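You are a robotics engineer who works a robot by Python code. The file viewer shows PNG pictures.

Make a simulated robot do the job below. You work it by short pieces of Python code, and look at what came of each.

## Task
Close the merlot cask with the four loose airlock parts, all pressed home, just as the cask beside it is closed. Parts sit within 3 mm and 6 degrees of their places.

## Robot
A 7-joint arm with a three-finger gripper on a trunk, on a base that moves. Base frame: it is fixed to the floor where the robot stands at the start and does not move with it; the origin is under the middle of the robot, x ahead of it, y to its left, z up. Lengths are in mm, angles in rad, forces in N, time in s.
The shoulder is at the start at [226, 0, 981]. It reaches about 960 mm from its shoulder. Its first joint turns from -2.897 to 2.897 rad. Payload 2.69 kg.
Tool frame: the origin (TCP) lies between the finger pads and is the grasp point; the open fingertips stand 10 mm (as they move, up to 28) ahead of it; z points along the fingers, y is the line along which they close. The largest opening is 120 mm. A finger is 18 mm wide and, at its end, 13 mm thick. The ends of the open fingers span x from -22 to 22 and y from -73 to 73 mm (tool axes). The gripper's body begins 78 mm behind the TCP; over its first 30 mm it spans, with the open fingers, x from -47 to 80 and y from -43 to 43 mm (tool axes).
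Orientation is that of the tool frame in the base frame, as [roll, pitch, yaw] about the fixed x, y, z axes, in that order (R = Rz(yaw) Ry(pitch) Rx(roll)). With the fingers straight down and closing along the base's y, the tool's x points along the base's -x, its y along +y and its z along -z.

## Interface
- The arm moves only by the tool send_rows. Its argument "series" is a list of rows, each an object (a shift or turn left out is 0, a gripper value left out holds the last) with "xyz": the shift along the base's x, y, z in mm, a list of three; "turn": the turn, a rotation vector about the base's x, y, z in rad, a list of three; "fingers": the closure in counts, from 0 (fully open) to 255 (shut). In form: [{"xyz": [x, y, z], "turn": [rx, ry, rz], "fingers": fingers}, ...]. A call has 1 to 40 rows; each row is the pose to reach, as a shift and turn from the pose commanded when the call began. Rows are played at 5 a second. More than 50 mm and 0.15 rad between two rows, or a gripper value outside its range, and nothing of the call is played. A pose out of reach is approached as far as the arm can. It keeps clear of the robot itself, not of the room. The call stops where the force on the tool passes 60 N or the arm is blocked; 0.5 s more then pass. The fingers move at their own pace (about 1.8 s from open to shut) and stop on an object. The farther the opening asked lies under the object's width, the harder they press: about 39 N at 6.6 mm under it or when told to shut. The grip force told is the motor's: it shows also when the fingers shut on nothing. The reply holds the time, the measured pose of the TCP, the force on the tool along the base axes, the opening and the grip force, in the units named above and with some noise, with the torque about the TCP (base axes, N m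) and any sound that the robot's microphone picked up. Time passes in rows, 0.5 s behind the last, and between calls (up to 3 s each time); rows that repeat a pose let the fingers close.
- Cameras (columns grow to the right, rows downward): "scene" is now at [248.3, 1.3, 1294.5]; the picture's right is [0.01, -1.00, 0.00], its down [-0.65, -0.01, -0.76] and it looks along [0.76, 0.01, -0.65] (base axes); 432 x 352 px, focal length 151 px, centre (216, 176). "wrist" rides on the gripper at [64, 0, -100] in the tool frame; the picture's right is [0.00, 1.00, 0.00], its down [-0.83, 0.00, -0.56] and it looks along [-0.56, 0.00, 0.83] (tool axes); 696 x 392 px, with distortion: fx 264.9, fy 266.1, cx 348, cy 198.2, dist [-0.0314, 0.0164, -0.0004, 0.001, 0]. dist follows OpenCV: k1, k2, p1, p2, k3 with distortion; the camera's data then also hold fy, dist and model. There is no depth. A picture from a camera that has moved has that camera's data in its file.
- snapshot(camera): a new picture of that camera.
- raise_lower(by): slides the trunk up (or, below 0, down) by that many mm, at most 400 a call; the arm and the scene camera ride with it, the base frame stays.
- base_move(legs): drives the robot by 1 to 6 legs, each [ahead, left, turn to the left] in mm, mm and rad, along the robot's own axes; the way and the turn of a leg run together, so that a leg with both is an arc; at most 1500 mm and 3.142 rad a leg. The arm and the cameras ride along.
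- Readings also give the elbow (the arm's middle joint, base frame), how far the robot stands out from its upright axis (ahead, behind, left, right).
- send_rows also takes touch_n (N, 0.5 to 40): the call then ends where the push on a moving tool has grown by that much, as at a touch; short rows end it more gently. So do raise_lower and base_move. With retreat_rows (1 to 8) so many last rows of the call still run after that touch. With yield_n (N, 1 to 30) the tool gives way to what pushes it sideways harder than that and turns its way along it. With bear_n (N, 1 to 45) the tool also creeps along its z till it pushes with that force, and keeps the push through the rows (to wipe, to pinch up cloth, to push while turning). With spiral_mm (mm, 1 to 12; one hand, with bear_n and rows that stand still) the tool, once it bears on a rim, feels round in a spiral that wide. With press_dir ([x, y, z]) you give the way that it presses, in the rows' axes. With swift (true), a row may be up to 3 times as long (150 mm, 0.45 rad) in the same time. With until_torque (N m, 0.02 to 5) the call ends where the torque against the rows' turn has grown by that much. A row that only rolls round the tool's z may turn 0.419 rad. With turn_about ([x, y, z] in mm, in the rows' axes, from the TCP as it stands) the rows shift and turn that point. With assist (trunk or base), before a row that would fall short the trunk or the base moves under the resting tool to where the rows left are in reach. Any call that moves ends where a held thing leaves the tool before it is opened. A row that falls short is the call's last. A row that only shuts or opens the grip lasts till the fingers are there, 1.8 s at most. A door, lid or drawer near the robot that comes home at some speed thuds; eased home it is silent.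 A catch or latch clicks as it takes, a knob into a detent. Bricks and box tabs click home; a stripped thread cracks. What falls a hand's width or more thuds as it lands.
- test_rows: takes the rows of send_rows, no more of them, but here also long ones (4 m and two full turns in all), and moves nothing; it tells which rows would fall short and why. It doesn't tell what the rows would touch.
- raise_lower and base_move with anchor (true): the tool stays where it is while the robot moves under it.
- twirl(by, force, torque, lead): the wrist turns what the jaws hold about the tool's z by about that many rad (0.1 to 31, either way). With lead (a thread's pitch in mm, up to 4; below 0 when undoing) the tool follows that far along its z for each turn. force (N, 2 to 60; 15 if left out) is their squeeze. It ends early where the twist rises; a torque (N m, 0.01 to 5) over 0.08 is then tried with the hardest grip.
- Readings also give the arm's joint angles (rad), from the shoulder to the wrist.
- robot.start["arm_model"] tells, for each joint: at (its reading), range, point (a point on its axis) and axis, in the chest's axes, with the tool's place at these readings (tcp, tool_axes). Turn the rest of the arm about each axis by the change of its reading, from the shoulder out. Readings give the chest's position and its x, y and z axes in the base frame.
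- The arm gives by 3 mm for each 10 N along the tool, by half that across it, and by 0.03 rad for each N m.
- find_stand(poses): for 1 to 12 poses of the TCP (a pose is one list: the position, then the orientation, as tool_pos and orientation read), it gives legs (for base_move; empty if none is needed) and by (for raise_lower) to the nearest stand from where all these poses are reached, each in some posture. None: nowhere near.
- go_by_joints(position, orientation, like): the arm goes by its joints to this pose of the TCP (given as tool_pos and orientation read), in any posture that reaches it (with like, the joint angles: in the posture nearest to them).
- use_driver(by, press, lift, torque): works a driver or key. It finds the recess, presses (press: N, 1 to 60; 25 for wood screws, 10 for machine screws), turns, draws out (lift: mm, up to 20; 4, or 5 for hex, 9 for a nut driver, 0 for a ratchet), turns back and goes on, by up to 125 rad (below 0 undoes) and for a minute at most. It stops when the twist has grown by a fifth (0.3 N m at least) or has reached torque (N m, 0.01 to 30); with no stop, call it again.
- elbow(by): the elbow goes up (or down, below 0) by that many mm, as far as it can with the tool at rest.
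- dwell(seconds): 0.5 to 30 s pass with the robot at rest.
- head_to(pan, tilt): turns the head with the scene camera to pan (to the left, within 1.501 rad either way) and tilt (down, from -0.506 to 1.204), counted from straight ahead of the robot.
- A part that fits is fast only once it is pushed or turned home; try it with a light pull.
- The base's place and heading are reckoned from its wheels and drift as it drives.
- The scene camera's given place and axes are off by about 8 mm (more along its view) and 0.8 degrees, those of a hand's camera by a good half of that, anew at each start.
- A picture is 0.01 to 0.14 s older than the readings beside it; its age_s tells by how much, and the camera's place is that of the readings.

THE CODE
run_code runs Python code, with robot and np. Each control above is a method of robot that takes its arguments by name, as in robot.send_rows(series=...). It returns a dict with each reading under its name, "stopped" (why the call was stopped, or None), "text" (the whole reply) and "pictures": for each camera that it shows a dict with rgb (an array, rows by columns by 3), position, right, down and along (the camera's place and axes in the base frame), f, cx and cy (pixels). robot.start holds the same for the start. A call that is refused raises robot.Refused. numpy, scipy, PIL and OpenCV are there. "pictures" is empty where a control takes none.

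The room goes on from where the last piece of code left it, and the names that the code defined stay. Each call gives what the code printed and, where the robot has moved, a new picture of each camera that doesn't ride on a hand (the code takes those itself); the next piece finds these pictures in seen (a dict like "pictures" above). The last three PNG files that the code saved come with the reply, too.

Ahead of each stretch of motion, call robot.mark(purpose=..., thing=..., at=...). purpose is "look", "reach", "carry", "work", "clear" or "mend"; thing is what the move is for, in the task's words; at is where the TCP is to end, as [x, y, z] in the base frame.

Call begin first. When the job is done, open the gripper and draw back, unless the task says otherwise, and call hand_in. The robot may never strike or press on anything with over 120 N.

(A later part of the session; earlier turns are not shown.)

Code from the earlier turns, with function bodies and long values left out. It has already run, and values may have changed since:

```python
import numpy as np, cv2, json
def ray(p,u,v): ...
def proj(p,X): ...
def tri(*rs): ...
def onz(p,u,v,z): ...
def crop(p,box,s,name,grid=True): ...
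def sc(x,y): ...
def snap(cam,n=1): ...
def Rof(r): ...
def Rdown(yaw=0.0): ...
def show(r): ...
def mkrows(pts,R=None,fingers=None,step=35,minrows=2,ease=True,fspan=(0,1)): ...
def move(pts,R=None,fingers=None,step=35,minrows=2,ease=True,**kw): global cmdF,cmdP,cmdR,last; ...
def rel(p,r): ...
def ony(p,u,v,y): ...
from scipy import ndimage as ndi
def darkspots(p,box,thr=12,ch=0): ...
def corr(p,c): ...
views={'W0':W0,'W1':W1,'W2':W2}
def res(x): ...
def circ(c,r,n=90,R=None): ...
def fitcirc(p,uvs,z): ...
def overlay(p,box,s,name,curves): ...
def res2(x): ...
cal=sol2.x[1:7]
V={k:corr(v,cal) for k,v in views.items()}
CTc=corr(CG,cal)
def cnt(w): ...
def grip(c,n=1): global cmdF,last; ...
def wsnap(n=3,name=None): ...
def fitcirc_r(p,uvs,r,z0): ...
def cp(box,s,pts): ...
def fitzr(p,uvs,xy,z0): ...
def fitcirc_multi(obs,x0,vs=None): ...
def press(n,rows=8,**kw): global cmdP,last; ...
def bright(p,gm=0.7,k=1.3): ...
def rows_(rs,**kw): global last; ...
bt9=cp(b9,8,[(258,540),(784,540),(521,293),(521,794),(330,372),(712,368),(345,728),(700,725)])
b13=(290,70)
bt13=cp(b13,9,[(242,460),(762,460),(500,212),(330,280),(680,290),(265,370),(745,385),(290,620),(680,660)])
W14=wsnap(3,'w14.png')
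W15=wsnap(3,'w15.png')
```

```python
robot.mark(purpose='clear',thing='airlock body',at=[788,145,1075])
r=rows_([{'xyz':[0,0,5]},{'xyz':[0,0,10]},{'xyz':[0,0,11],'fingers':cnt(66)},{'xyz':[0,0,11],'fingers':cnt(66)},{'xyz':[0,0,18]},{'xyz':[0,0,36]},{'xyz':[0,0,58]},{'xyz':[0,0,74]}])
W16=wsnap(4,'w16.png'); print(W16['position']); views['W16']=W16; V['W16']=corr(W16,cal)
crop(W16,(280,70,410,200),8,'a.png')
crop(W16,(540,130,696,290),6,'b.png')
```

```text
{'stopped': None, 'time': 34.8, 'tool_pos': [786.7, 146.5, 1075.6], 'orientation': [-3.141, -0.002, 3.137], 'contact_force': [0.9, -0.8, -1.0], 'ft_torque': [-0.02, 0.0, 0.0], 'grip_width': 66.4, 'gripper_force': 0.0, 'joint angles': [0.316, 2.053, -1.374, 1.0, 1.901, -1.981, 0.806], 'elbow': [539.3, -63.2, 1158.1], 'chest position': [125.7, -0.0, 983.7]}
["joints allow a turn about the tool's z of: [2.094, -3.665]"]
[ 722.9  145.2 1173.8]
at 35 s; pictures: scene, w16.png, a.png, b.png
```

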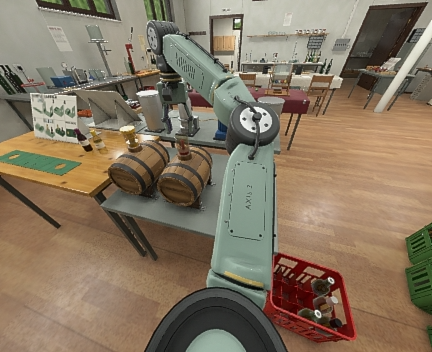

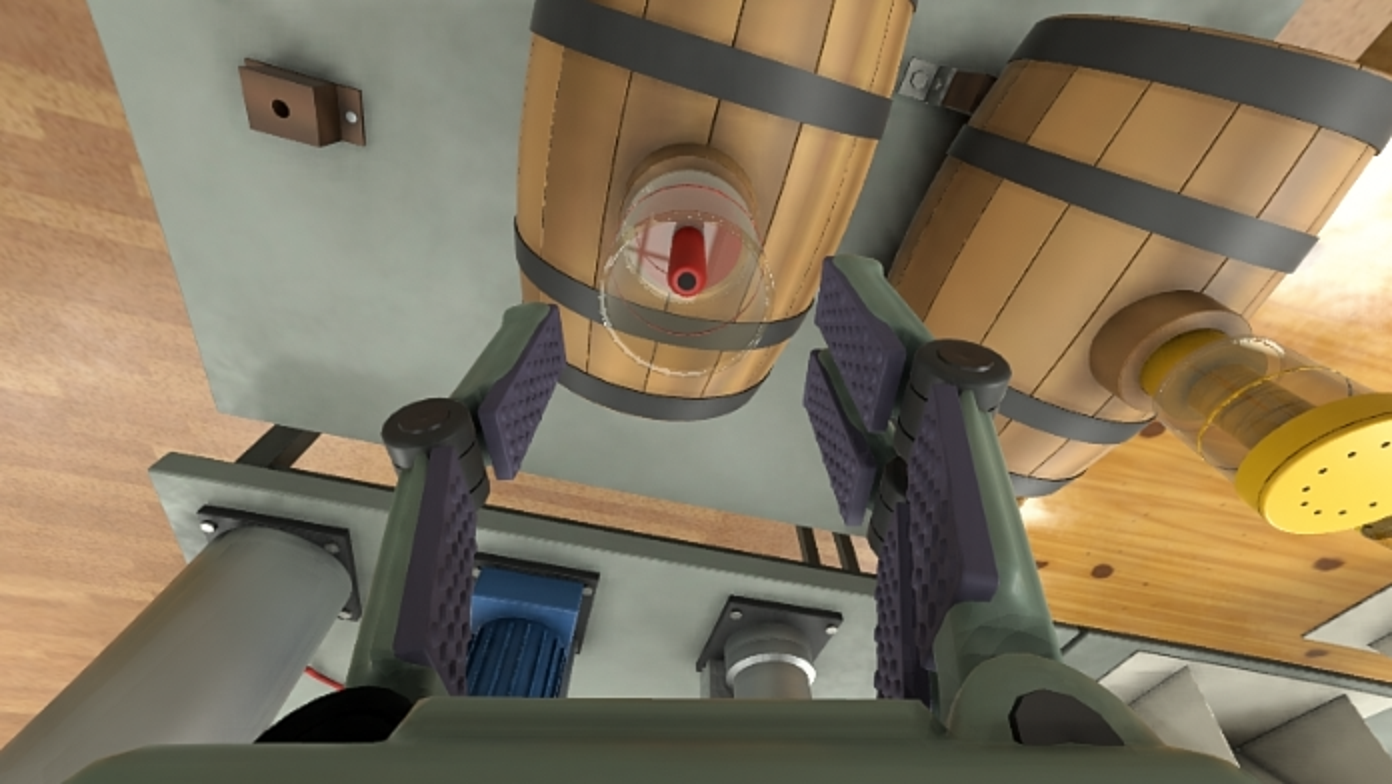

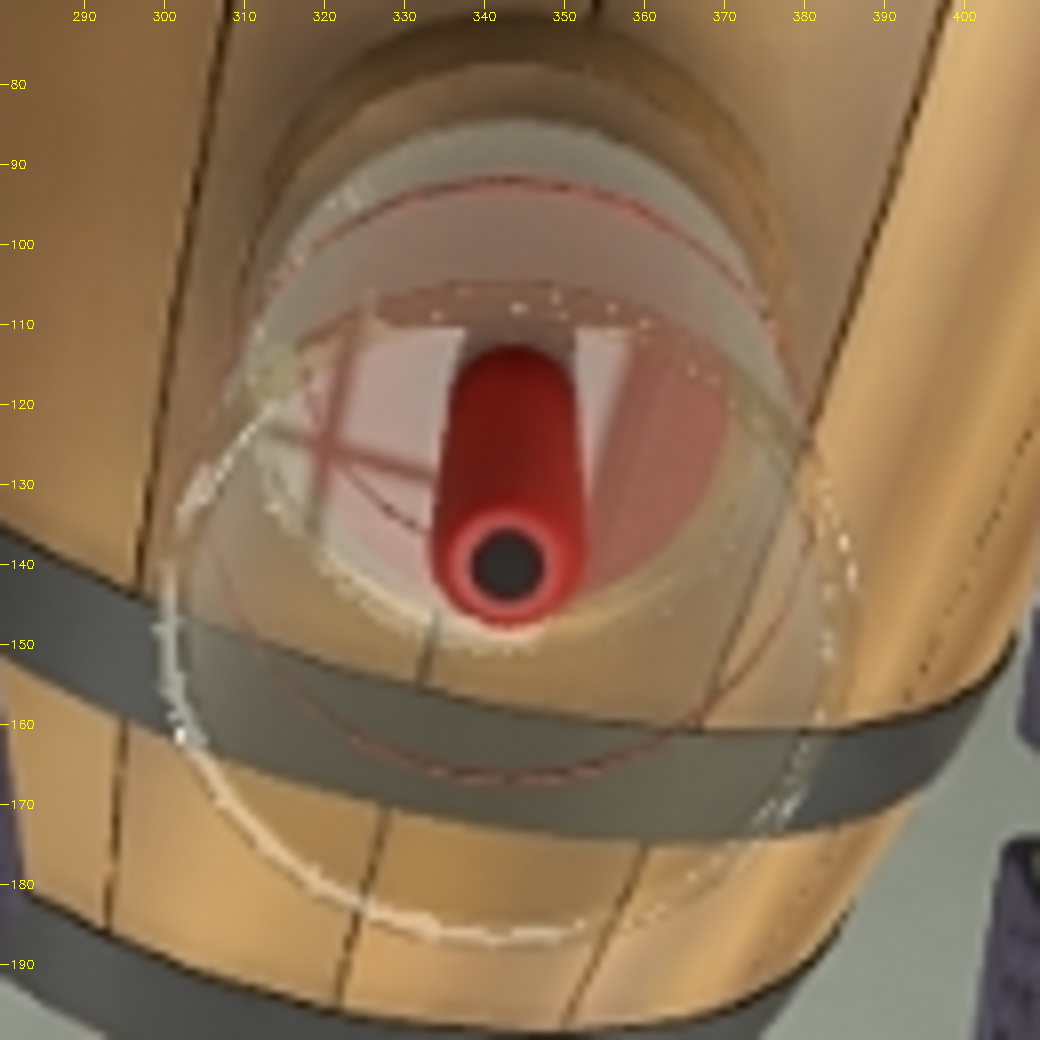

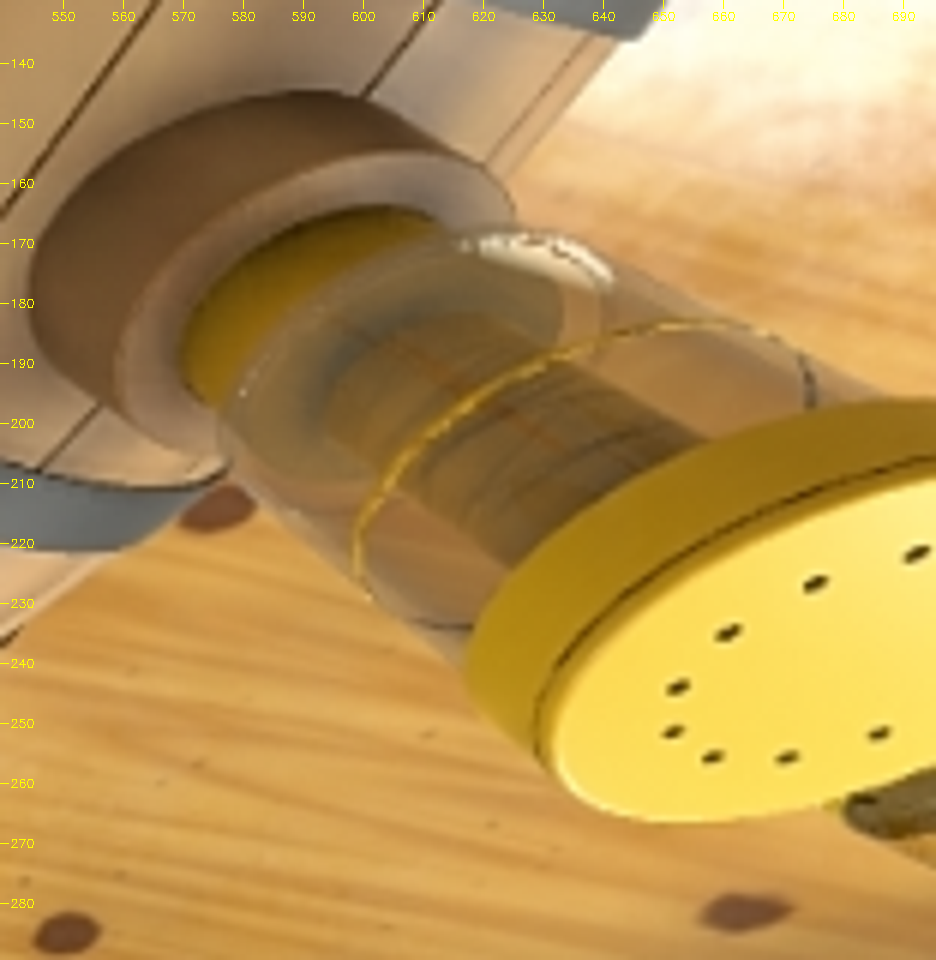

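```python
b16=(280,70); P=V['W16']
fill16=cp(b16,8,[(510,179),(330,237),(690,237),(775,330),(810,540),(740,675),(510,782),(340,730),(228,590)])
F16,e=fitcirc_r(P,fill16,26.3,1000); print('fill',F16,e)
top16=cp(b16,8,[(160,620),(215,800),(370,920),(500,942),(680,905),(800,800),(858,600),(510,281),(300,345),(750,372)])
print('rim',fitcirc_r(P,top16,26,1030),fitzr(P,top16,F16[:2],1030))
o,d=ray(P,*cp(b16,8,[(508,567)])[0]); t=(F16[0]-o[0])/d[0]; print('tube',o+t*d)
print('collar',fitzr(P,cp(b16,8,[(510,62),(350,113),(680,118),(250,270),(790,290)]),F16[:2],955))
rb=(540,130)
rfill=cp(rb,6,[(357,550),(390,475),(480,398),(600,340),(700,323),(790,352),(811,395),(440,627),(372,598)])
RF,e=fitcirc_r(P,rfill,26.3,1000); print('ref fill',RF,e)
rd=cp(rb,6,[(918,553),(816,583),(728,633),(678,687),(673,732),(712,757),(787,758),(878,734)])
print('ref lid',fitcirc_r(P,rd,17,1035),fitzr(P,rd,RF[:2],1035))
print('ref collar',fitzr(P,cp(rb,6,[(113,385),(160,275),(270,190),(400,151),(490,177),(515,215),(150,440)]),RF[:2],955))
print('ref float bottom',fitzr(P,cp(rb,6,[(326,410),(345,365),(400,326),(460,310),(500,320),(335,440)]),RF[:2],975))
print('ref lid lower',fitzr(P,cp(rb,6,[(465,670),(510,570),(620,490),(760,422),(880,397)]),RF[:2],1022))
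print('ref cup bottom',fitzr(P,cp(rb,6,[(215,430),(250,345),(340,275),(450,230),(540,225)]),RF[:2],972))
fl=cp((350,15),16,[(85,430),(581,420),(340,143),(325,710),(150,230),(510,215),(160,630),(510,625)])
print('float',fitcirc(V['W1'],fl,768.1))
overlay(P,(540,130,696,290),6,'b.png',[circ([*RF[:2],RF[2]-24],13.3),circ([*RF[:2],RF[2]+10],13.3),circ([*RF[:2],RF[2]],26.3)])
```

```text
fill [787.586 145.123 996.462] 0.3275878146633495
rim (array([ 787.433,  145.258, 1026.287]), np.float64(0.34294068822523727)) (array([1025.927,   26.066]), np.float64(0.47494312158944396))
tube [ 787.586  145.091 1010.948]
collar (array([955.069,  28.233]), np.float64(0.5264023661727038))
ref fill [854.868 388.73  997.428] 0.2691595957566335
ref lid (array([ 853.372,  385.727, 1034.02 ]), np.float64(0.09386589683252566)) (array([1032.336,   17.259]), np.float64(0.12286944048102555))
ref collar (array([950.463,  29.272]), np.float64(0.4689307518266297))
ref float bottom (array([971.093,  12.684]), np.float64(0.7762713824115028))
ref lid lower (array([1019.235,   29.369]), np.float64(0.6453188551334001))
ref cup bottom (array([968.831,  26.357]), np.float64(0.6358999907944707))
float (array([ 550.415, -148.687,   13.301]), np.float64(0.35557276651164216))
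at 35 s; pictures: b.png
```

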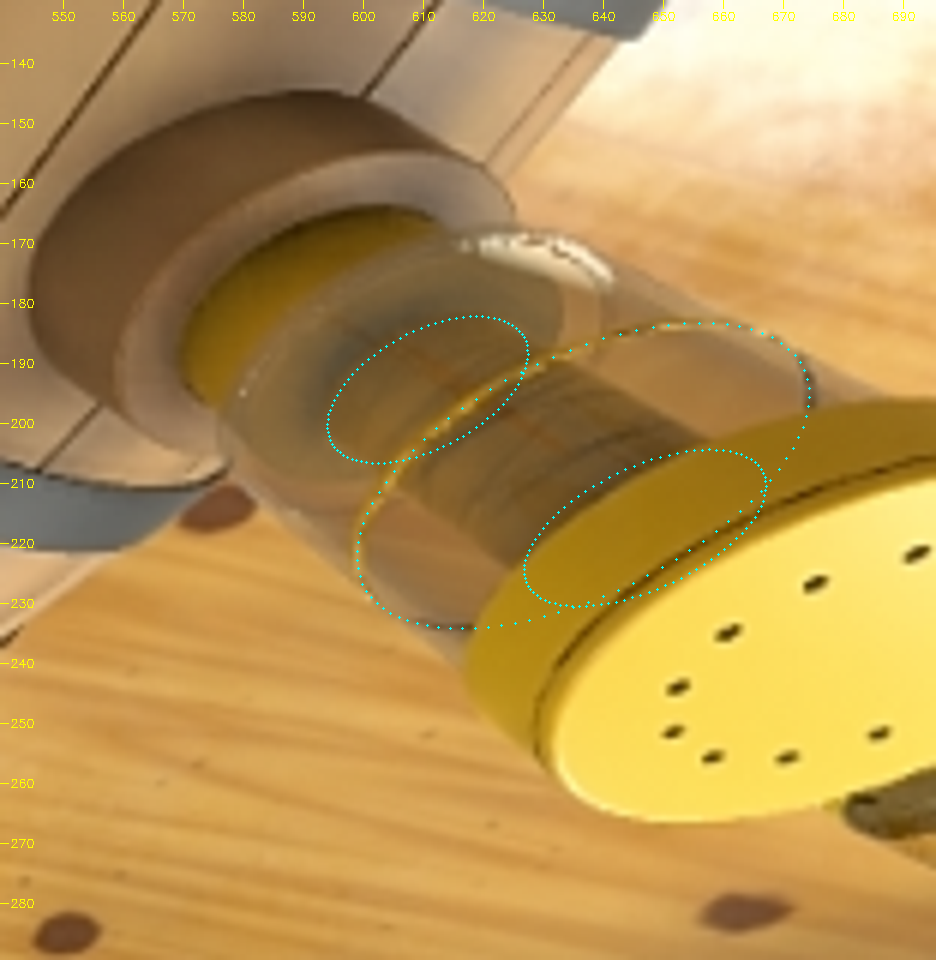

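```python
cmdP=np.array([787.3,145.8,1074.5])
robot.mark(purpose='reach',thing='float cap',at=[550.3,-148.7,787])
r=move([[720,30,1075],[560,-140,930],[550.5,-148.7,835]],fingers=cnt(48),step=45)
W17=wsnap(4,'w17.png'); print(W17['position']); views['W17']=W17; V['W17']=corr(W17,cal)
overlay(V['W17'],(300,90,390,180),11,'a.png',[circ([550.3,-148.7,768.1],13.3),circ([550.3,-148.7,721],13.3)])
S=snap('scene',6); crop(S,(110,115,210,175),13,'b.png')
```

```text
{'stopped': None, 'time': 37.9, 'tool_pos': [550.9, -149.3, 834.9], 'orientation': [-3.141, -0.002, 3.137], 'contact_force': [-0.3, -0.4, 0.4], 'ft_torque': [-0.01, 0.03, -0.03], 'grip_width': 48.3, 'gripper_force': 0.0, 'joint angles': [1.574, 1.674, -1.349, 2.264, 1.794, -1.676, 0.716], 'elbow': [261.2, -357.8, 1025.0], 'chest position': [126.1, 0.1, 982.0]}
["joints allow a turn about the tool's z of: [2.269, -3.665]"]
[ 486.2 -149.7  935. ]
at 38 s; pictures: scene, w17.png, a.png, b.png
```

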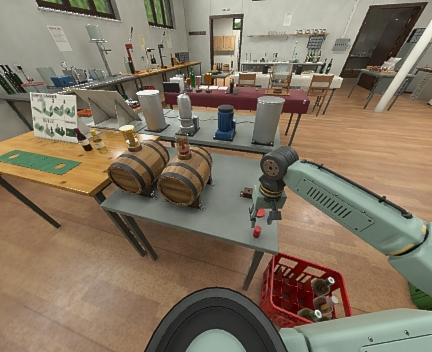

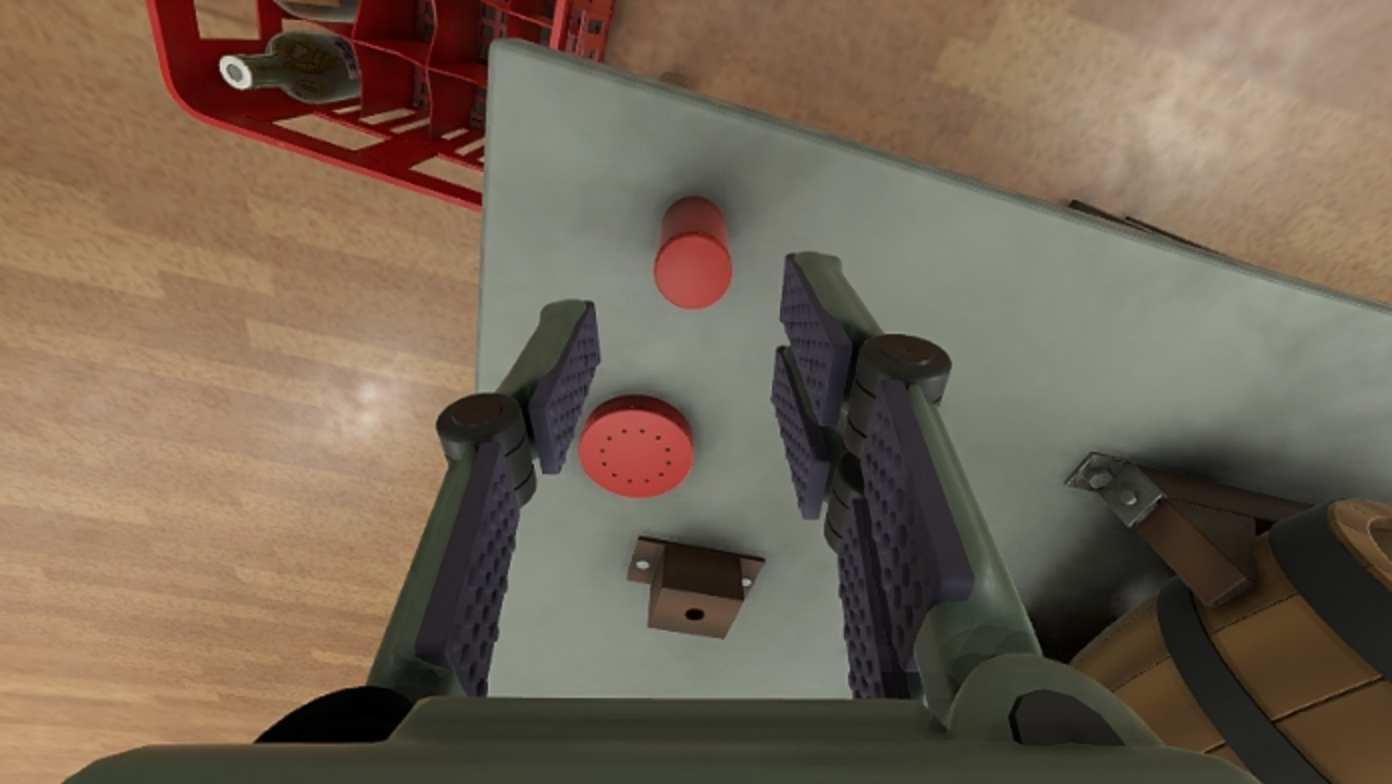

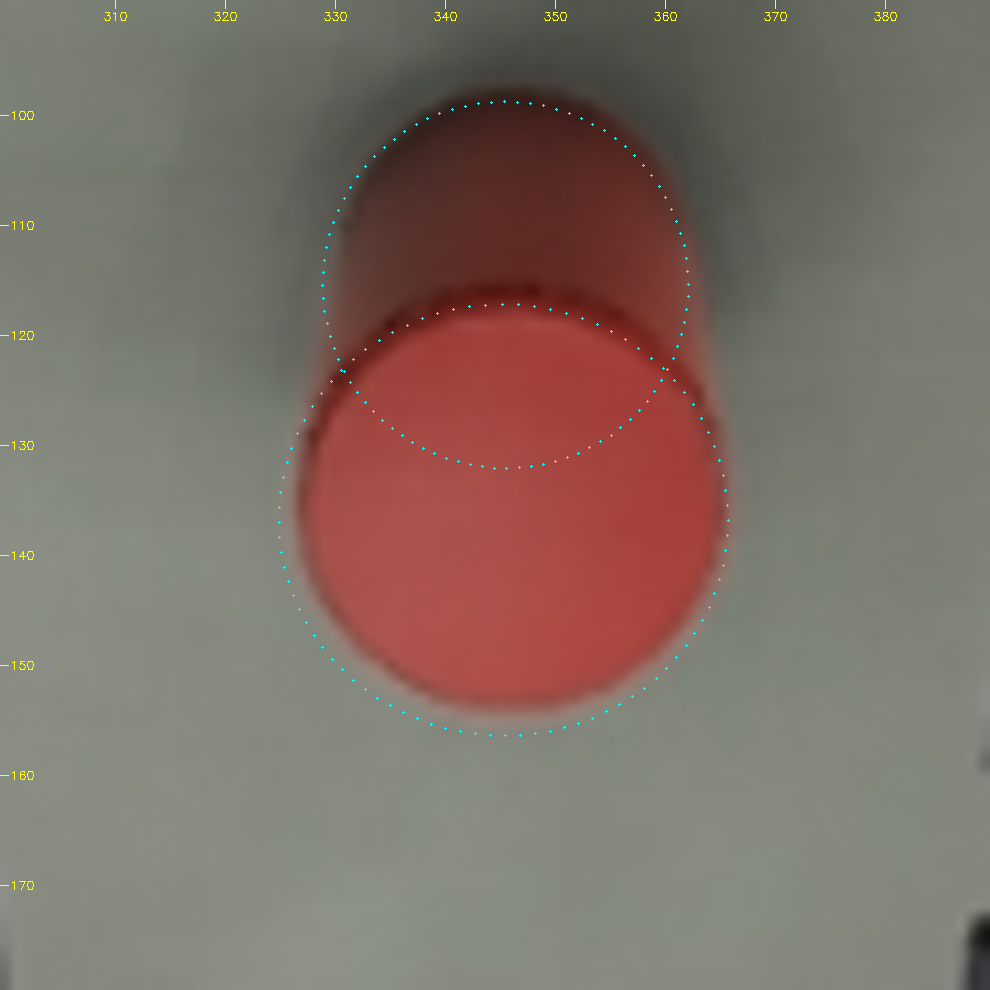

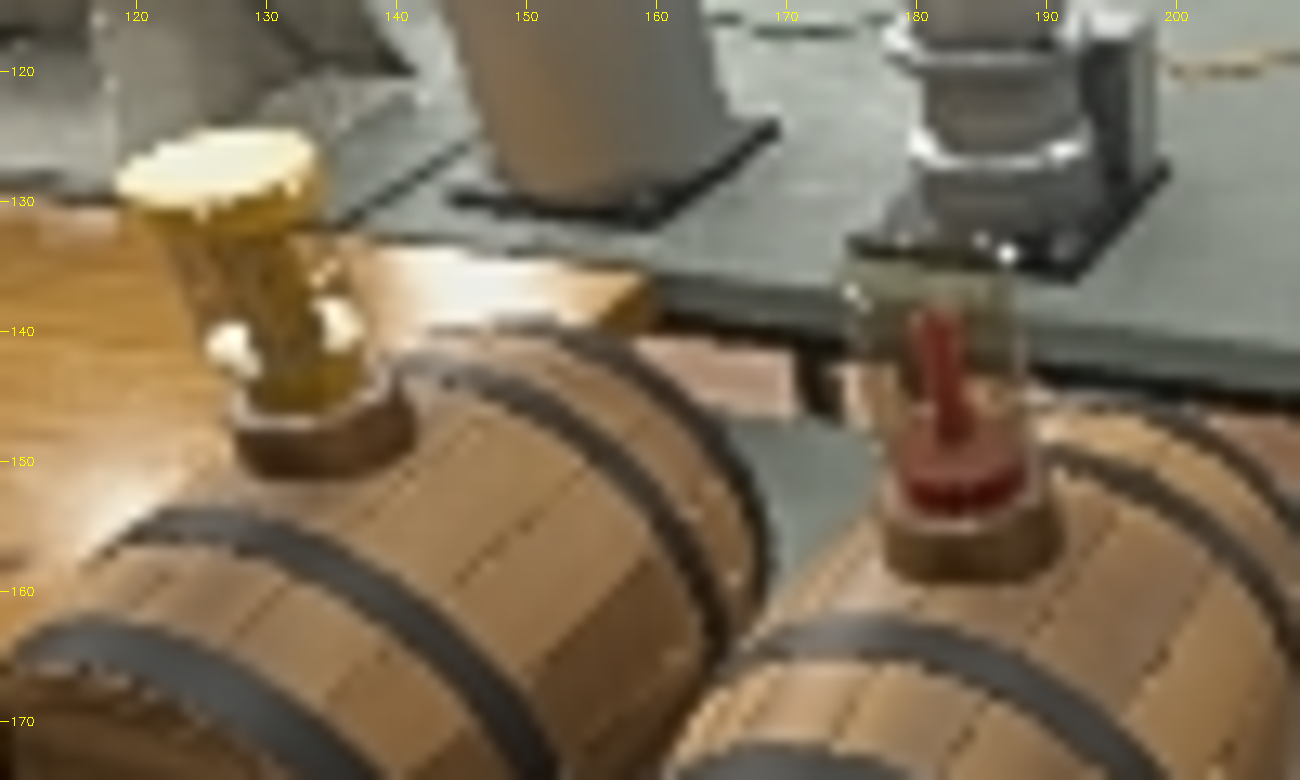

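```python
b17=(300,90)
fl17=cp(b17,11,[(296,505),(729,505),(512,300),(512,714),(360,655),(665,652),(358,362),(668,362)])
fl0=cp((470,0),6,[(679,455),(725,497),(790,470),(836,385),(795,349),(730,372),(692,415)])
fl1=cp((350,15),16,[(98,430),(581,420),(340,160),(325,710),(160,240),(505,222),(165,628),(510,625)])
x,e=fitcirc_multi([('W0',fl0,0),('W1',fl1,0),('W17',fl17,0)],[550,-148.7,766,13]); print(x,e)
for k,v in (('W0',fl0),('W1',fl1),('W17',fl17)): print(k,fitcirc(V[k],v,x[2]))
print('tool',fitcirc_r(CTc,fl17,x[3],68), fitcirc(CTc,fl17,835-x[2]))
print('bottom',fitzr(V['W17'],cp(b17,11,[(520,88),(400,133),(640,137),(335,250),(700,255)]),fitcirc(V['W17'],fl17,x[2])[0][:2],721))
print(fitzr(V['W0'],cp((470,0),6,[(515,410),(535,362),(605,322),(530,445)]),fitcirc(V['W0'],fl0,x[2])[0][:2],721))
```

```text
[ 550.311 -148.156  767.304   12.961] 0.753253894645388
W0 (array([ 550.392, -147.89 ,   13.112]), np.float64(0.3626412738895244))
W1 (array([ 550.788, -148.339,   13.001]), np.float64(0.43277998797386985))
W17 (array([ 549.742, -148.191,   12.807]), np.float64(0.0691961920992874))
tool (array([ 0.172,  1.516, 69.457]), np.float64(0.07144941508047076)) (array([ 0.845,  1.518, 12.825]), np.float64(0.07052792336073921))
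bottom (array([720.214,  13.401]), np.float64(0.33838496493157244))
(array([718.083,  12.57 ]), np.float64(0.4706933712071102))
at 38 s; pictures: none, as the robot has not moved
```

```python
robot.mark(purpose='reach',thing='float cap',at=[550.2,-147.9,785.5])
r=move([[550.1,-147.6,810],[550.1,-147.6,785.5]],fingers=cnt(38),step=18)
W18=wsnap(3); print(W18['position']); views['W18']=W18; V['W18']=corr(W18,cal)
crop(W18,(290,100,410,230),8,'a.png')
```

```text
{'stopped': None, 'time': 39.2, 'tool_pos': [551.0, -149.0, 784.9], 'orientation': [3.141, -0.004, -3.138], 'contact_force': [-0.2, -0.7, -0.8], 'ft_torque': [-0.01, 0.03, -0.01], 'grip_width': 38.3, 'gripper_force': 0.1, 'joint angles': [1.578, 1.606, -1.48, 2.297, 1.658, -1.618, 0.717], 'elbow': [258.2, -362.1, 1003.4], 'chest position': [125.9, 0.9, 985.8]}
["joints allow a turn about the tool's z of: [2.269, -3.665]"]
[ 485.8 -150.5  884.3]
at 39 s; pictures: scene, a.png
```

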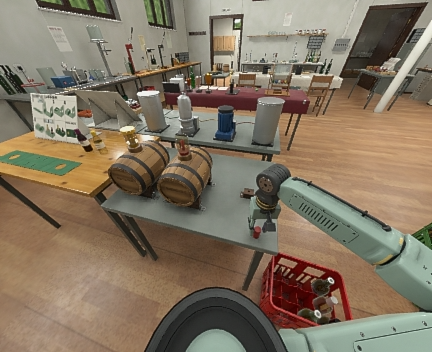

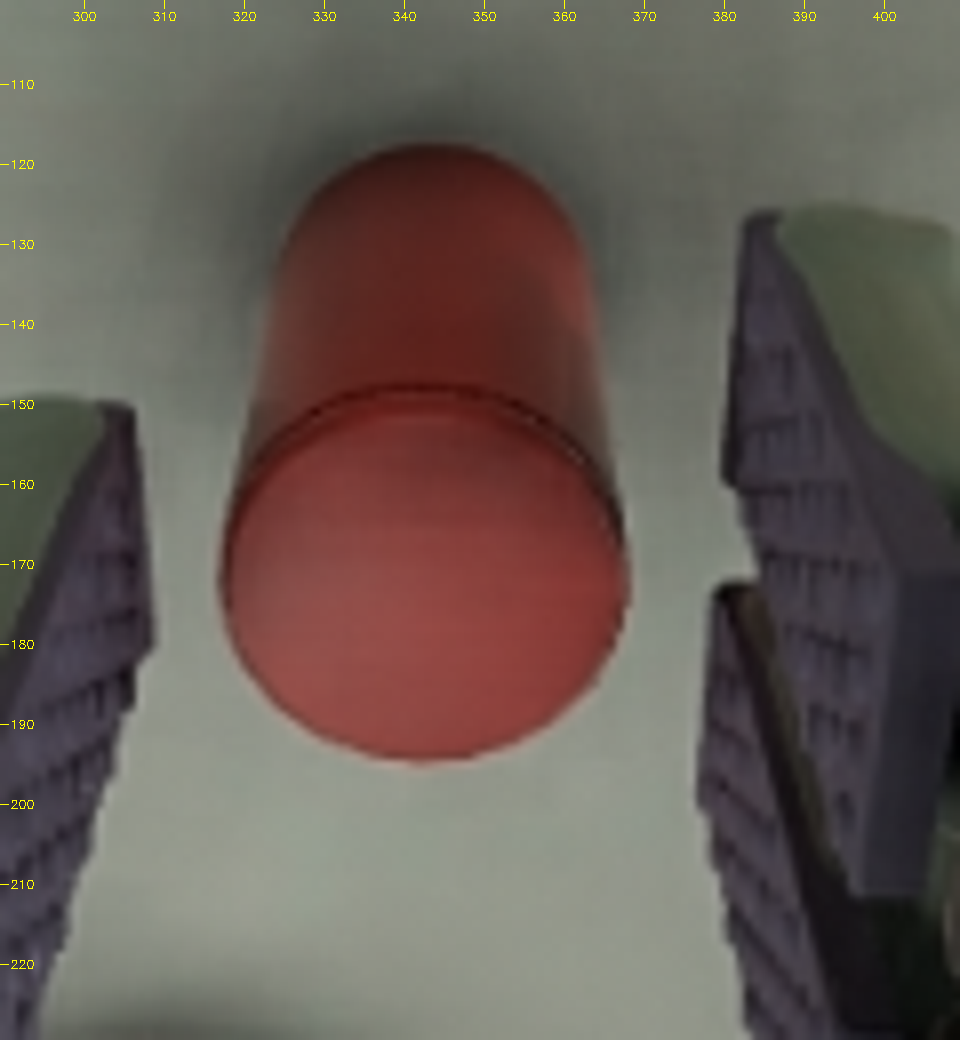

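```python
b18=(290,100)
fl18=cp(b18,8,[(221,590),(630,590),(425,408),(425,765),(280,712),(570,715),(280,465),(570,465)])
print(fitcirc_r(CTc,fl18,12.85,18))
r=rows_([{'fingers':cnt(28)},{'fingers':cnt(20.5)},{'fingers':cnt(20.5)},{'fingers':cnt(20.5)}])
W19=wsnap(3); crop(W19,(290,100,410,230),8,'a.png')
if r['gripper_force']>10 and r['grip_width']>21:
    robot.mark(purpose='carry',thing='float cap',at=[787.6,145.1,1058])
    r=move([[550.5,-147,900],[620,-40,1060],[700,135,1112]],step=45)
    W20=wsnap(4,'w20.png'); print(W20['position']); views['W20']=W20; V['W20']=corr(W20,cal)
```

```text
(array([-0.984, -0.148, 20.164]), np.float64(0.15088361880250822))
{'stopped': None, 'time': 40.5, 'tool_pos': [550.9, -149.0, 784.8], 'orientation': [3.141, -0.002, -3.138], 'contact_force': [-0.3, -0.6, -1.0], 'ft_torque': [-0.02, 0.03, -0.01], 'grip_width': 25.2, 'gripper_force': 22.0, 'joint angles': [1.58, 1.606, -1.48, 2.297, 1.658, -1.618, 0.717], 'elbow': [258.2, -362.1, 1003.4], 'chest position': [125.9, 0.9, 985.8]}
['mean force: [-0.18, -0.13, 0.14]', "joints allow a turn about the tool's z of: [2.269, -3.665]"]
{'stopped': None, 'time': 44.0, 'tool_pos': [699.8, 134.5, 1112.0], 'orientation': [-3.14, -0.002, -3.138], 'contact_force': [-0.4, 0.1, -0.2], 'ft_torque': [-0.02, -0.01, -0.01], 'grip_width': 25.2, 'gripper_force': 21.8, 'joint angles': [0.529, 2.15, -1.251, 1.312, 2.1, -1.979, 0.986], 'elbow': [499.7, -118.5, 1192.4], 'chest position': [125.9, -0.6, 982.9]}
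["joints allow a turn about the tool's z of: [1.92, -4.014]"]
[ 636.3  132.3 1212.6]
at 44 s; pictures: scene, a.png, w20.png
```

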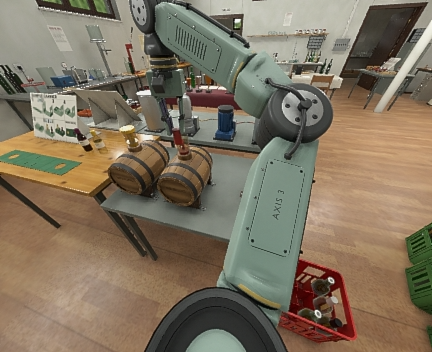

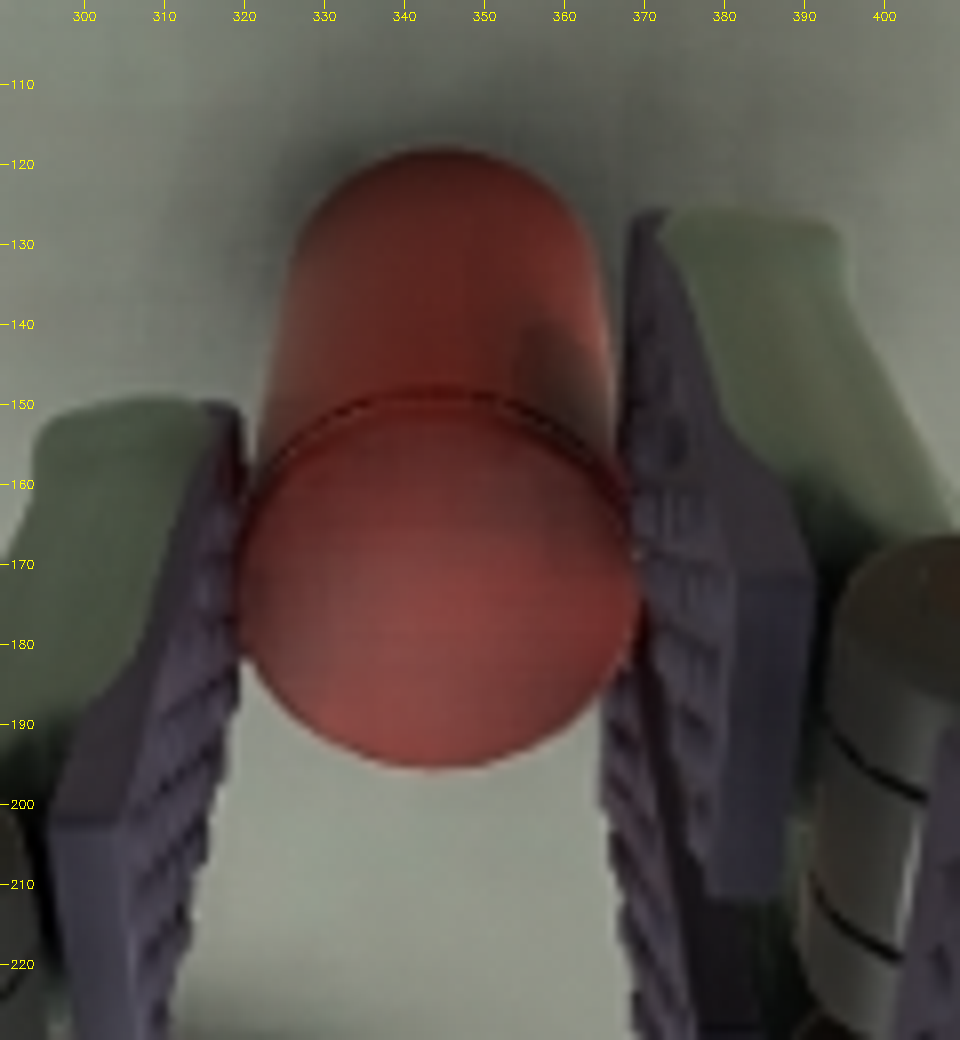

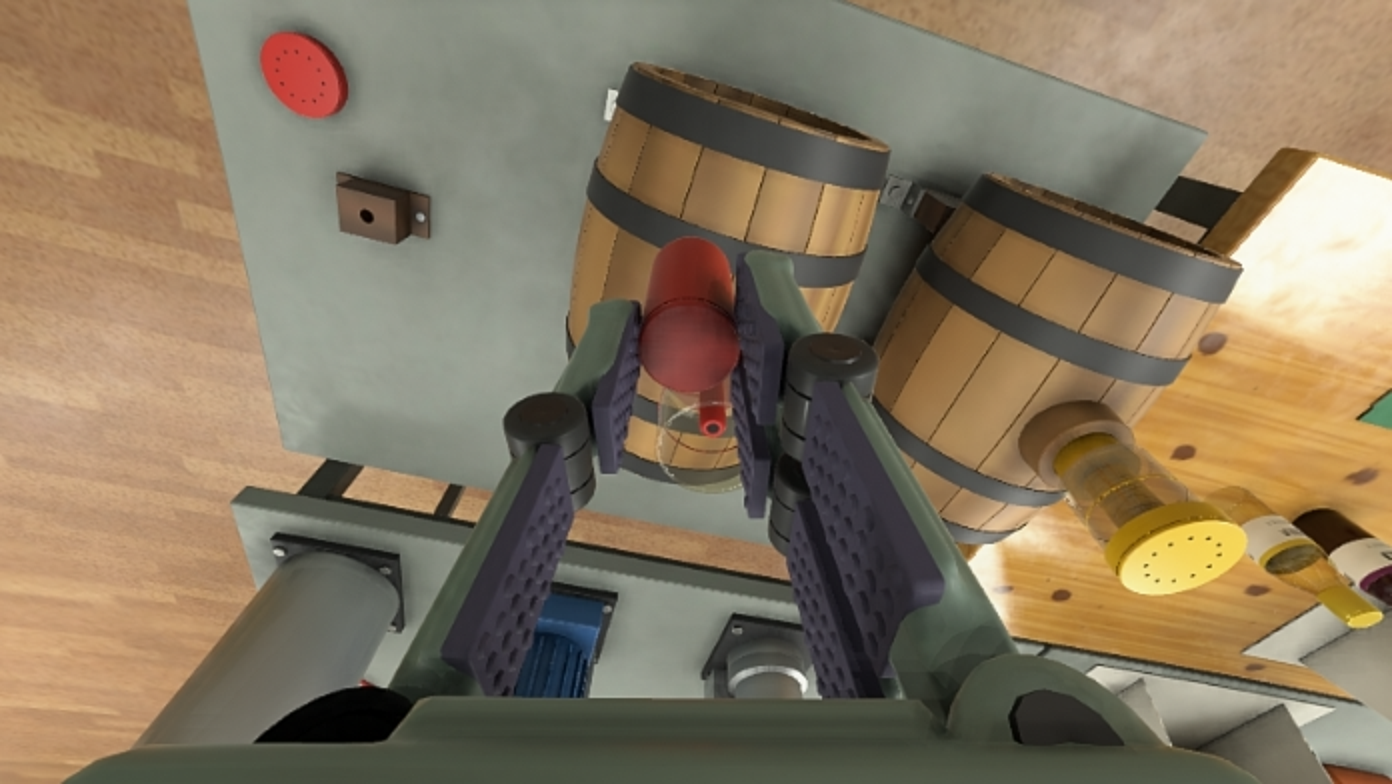

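```python
crop(W20,(315,185,385,255),14,'a.png')
g=W20['rgb'][205:225,346:366].astype(float)
m=np.clip(90-g[...,0],0,None)*(np.hypot(*np.mgrid[-9:11,-10:10])<4)
cy,cx=ndi.center_of_mass(m); tube20=(346+cx,205+cy); print(tube20)
print(tri(ray(V['W20'],*tube20),ray(V['W16'],*cp(b16,8,[(508,567)])[0])))
fl19=cp(b18,8,[(232,595),(642,595),(435,412),(435,771),(291,718),(581,720),(291,470),(581,470)])
print('float top',fitcirc_r(CTc,fl19,12.85,18))
fb19=cp(b18,8,[(443,147),(340,185),(548,187),(288,270),(598,270)])
print('float bot',fitcirc_r(CTc,fb19,13,65),fitcirc(CTc,fb19,65.5))
```

```text
(np.float64(355.97265625), np.float64(213.86328125))
(array([ 785.782,  144.36 , 1015.889]), [0.8, 0.8])
float top (array([-1.046,  0.56 , 19.598]), np.float64(0.13418040124352082))
float bot (array([-0.438,  0.744, 68.68 ]), np.float64(0.0602277906546238)) (array([ 0.795,  0.763, 12.752]), np.float64(0.058910535655730456))
at 44 s; pictures: a.png
```

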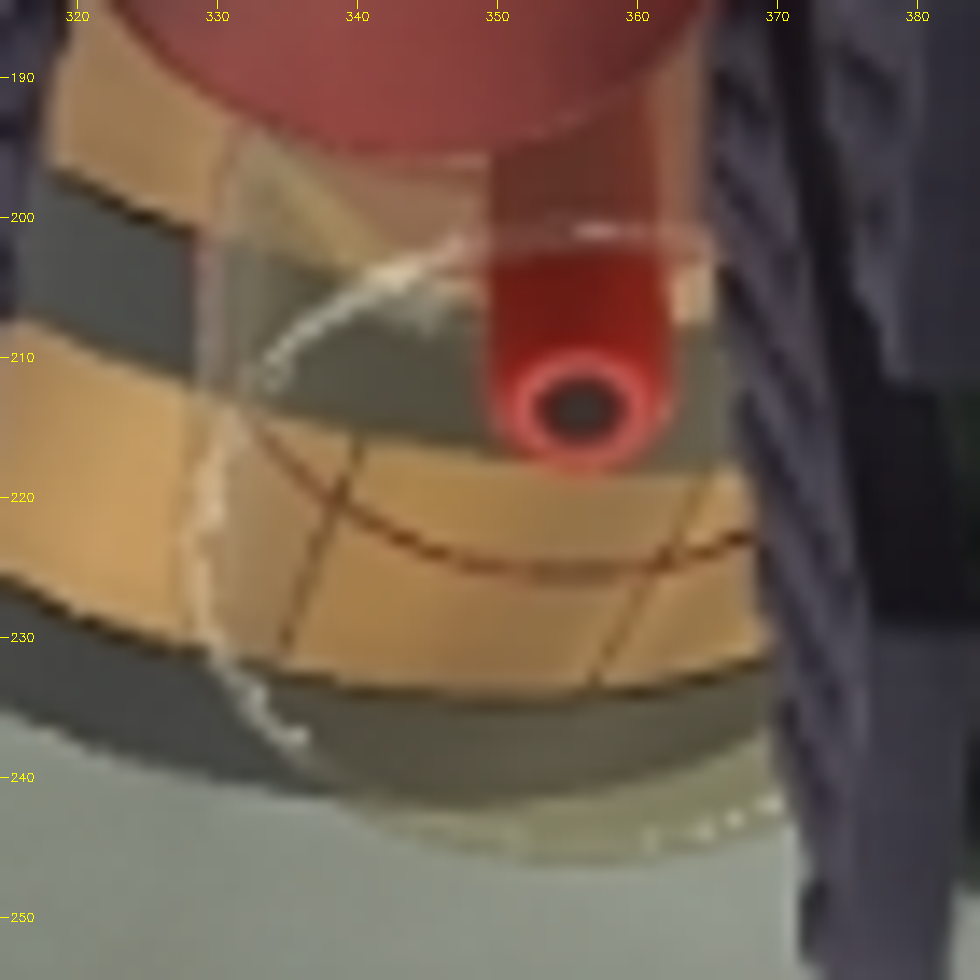

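```python
r=move([[760,143,1112],[786.3,144.8,1112],[786.3,144.8,1096]],step=30)
W21=wsnap(4,'w21.png'); print(W21['position']); views['W21']=W21; V['W21']=corr(W21,cal)
crop(W21,(285,70,405,200),8,'a.png')
```

```text
{'stopped': None, 'time': 45.5, 'tool_pos': [787.1, 143.1, 1096.9], 'orientation': [3.141, -0.002, -3.138], 'contact_force': [-0.6, 0.5, -0.5], 'ft_torque': [0.01, 0.01, -0.03], 'grip_width': 25.2, 'gripper_force': 22.1, 'joint angles': [0.288, 2.107, -1.417, 0.923, 1.939, -1.998, 0.754], 'elbow': [527.0, -53.6, 1174.0], 'chest position': [125.9, -0.5, 983.4]}
["joints allow a turn about the tool's z of: [2.269, -3.665]"]
[ 723.1  143.5 1195.5]
at 45 s; pictures: scene, w21.png, a.png
```

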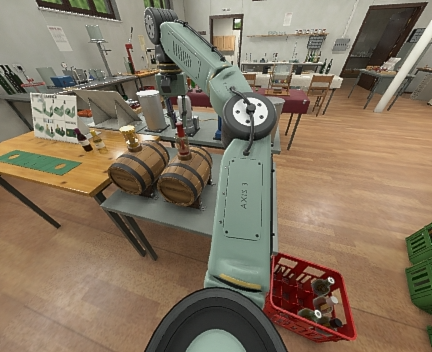

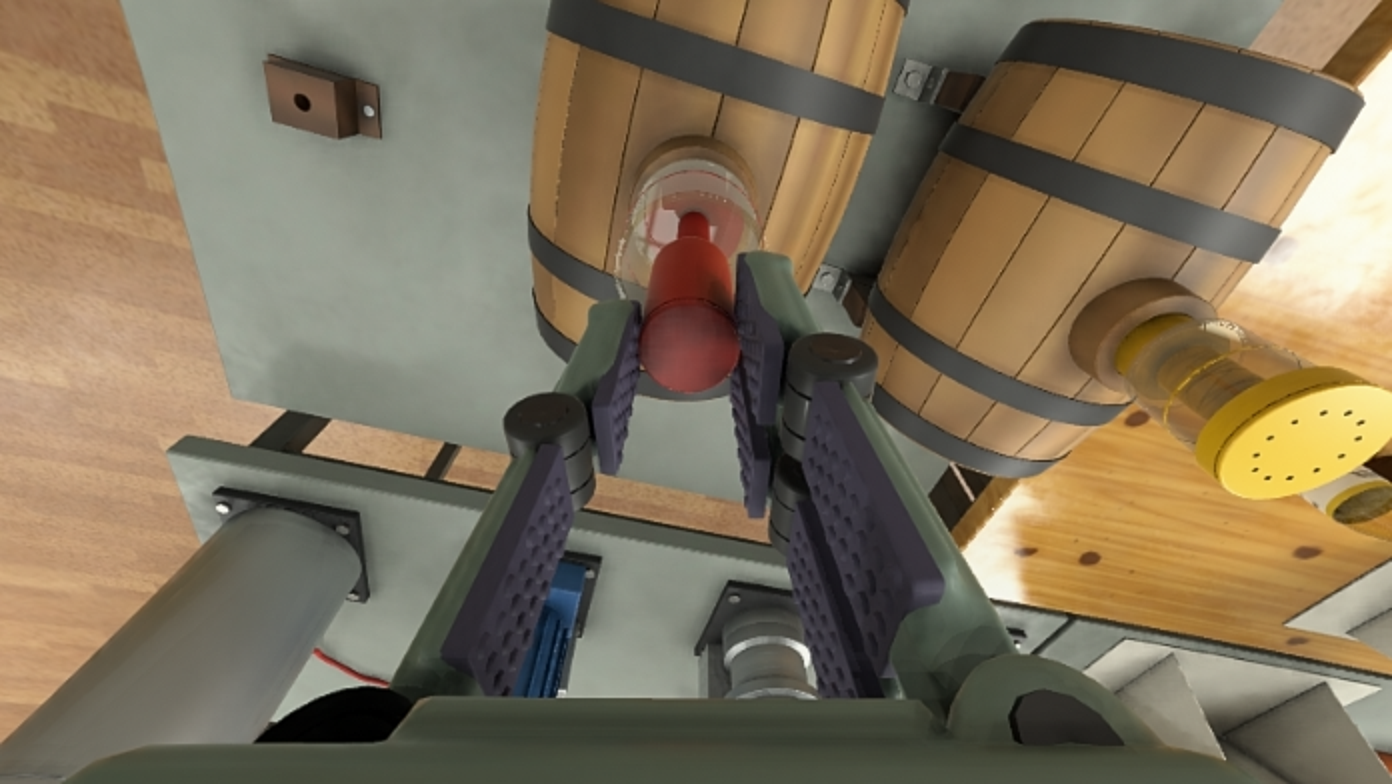

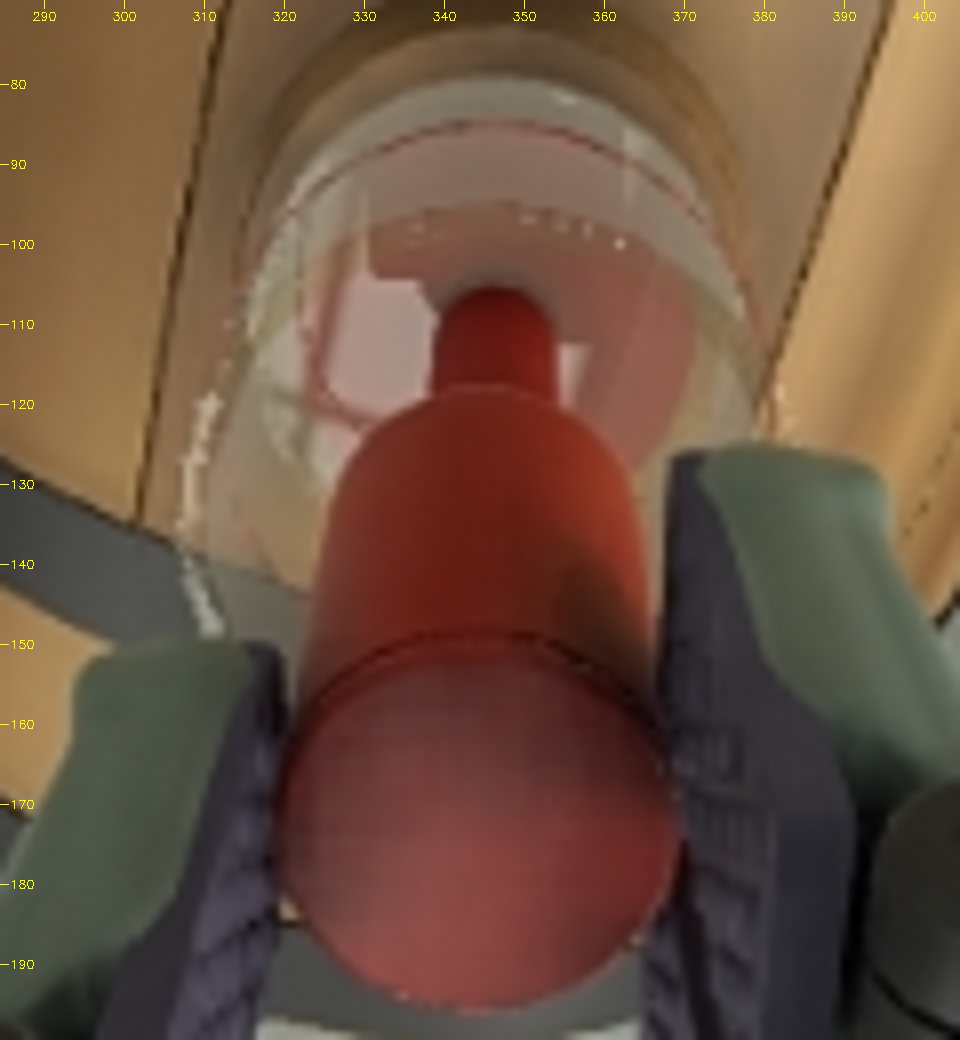

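```python
b21=(285,70)
fill21=cp(b21,8,[(490,122),(400,137),(330,177),(290,213),(590,141),(660,180),(705,220),(760,315),(245,530)])
rim21=cp(b21,8,[(490,201),(400,213),(180,510),(196,420),(200,620),(795,420),(660,243),(230,340)])
for z in (96,98,100): print(z,'fill',fitcirc(CTc,fill21,z),'rim',fitcirc(CTc,rim21,z-31))
print(fitcirc_r(CTc,fill21,26.3,98),fitcirc_r(CTc,rim21,26,67))
print('W16 fill tool',fitcirc_r(CTc,fill16,26.3,78),'W16 rim',fitcirc_r(CTc,top16,26,46))
```

```text
96 fill (array([ 1.004,  1.592, 25.942]), np.float64(0.19069424165709847)) rim (array([ 2.316,  1.703, 25.235]), np.float64(0.291443726255995))
98 fill (array([ 0.353,  1.59 , 26.209]), np.float64(0.19265829780350785)) rim (array([ 1.557,  1.702, 25.544]), np.float64(0.2950156472424865))
100 fill (array([-0.298,  1.589, 26.476]), np.float64(0.19462231375041483)) rim (array([ 0.799,  1.702, 25.853]), np.float64(0.2985875557534783))
(array([ 0.133,  1.59 , 98.671]), np.float64(0.19352082978870655)) (array([ 0.444,  1.704, 69.923]), np.float64(0.30064643994406737))
W16 fill tool (array([ 0.002, -0.445, 77.237]), np.float64(0.33623463221215033)) W16 rim (array([ 0.209, -0.258, 47.423]), np.float64(0.35785868622972217))
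at 45 s; pictures: none, as the robot has not moved
```

```python
robot.mark(purpose='carry',thing='float cap',at=[786.5,144.5,1056.5])
r=move([[785.4,145.8,1090],[785.4,145.8,1084],[785.4,145.8,1056]],step=5,ease=False,touch_n=4)
W22=wsnap(4,'w22.png'); print(W22['position']); views['W22']=W22; V['W22']=corr(W22,cal)
crop(W22,(280,80,410,220),7,'a.png')
```

```text
{'stopped': "stopped in row 9: the force on the tool changed by as much as was asked; the commanded pose now lies on the row's line, as far along as the tool got", 'time': 47.9, 'tool_pos': [786.4, 143.9, 1061.3], 'orientation': [3.141, -0.002, -3.138], 'contact_force': [-0.5, -0.3, 1.4], 'ft_torque': [0.03, 0.01, 0.0], 'grip_width': 25.2, 'gripper_force': 22.2, 'joint angles': [0.347, 2.063, -1.421, 1.054, 1.951, -1.927, 0.81], 'elbow': [533.5, -74.4, 1157.6], 'chest position': [126.2, -1.2, 983.5]}
["joints allow a turn about the tool's z of: [2.094, -3.84]", "stopped in row 9: the force on the tool changed by as much as was asked; the commanded pose now lies on the row's line, as far along as the tool got"]
[ 721.1  143.6 1159.2]
at 48 s; pictures: scene, w22.png, a.png
```

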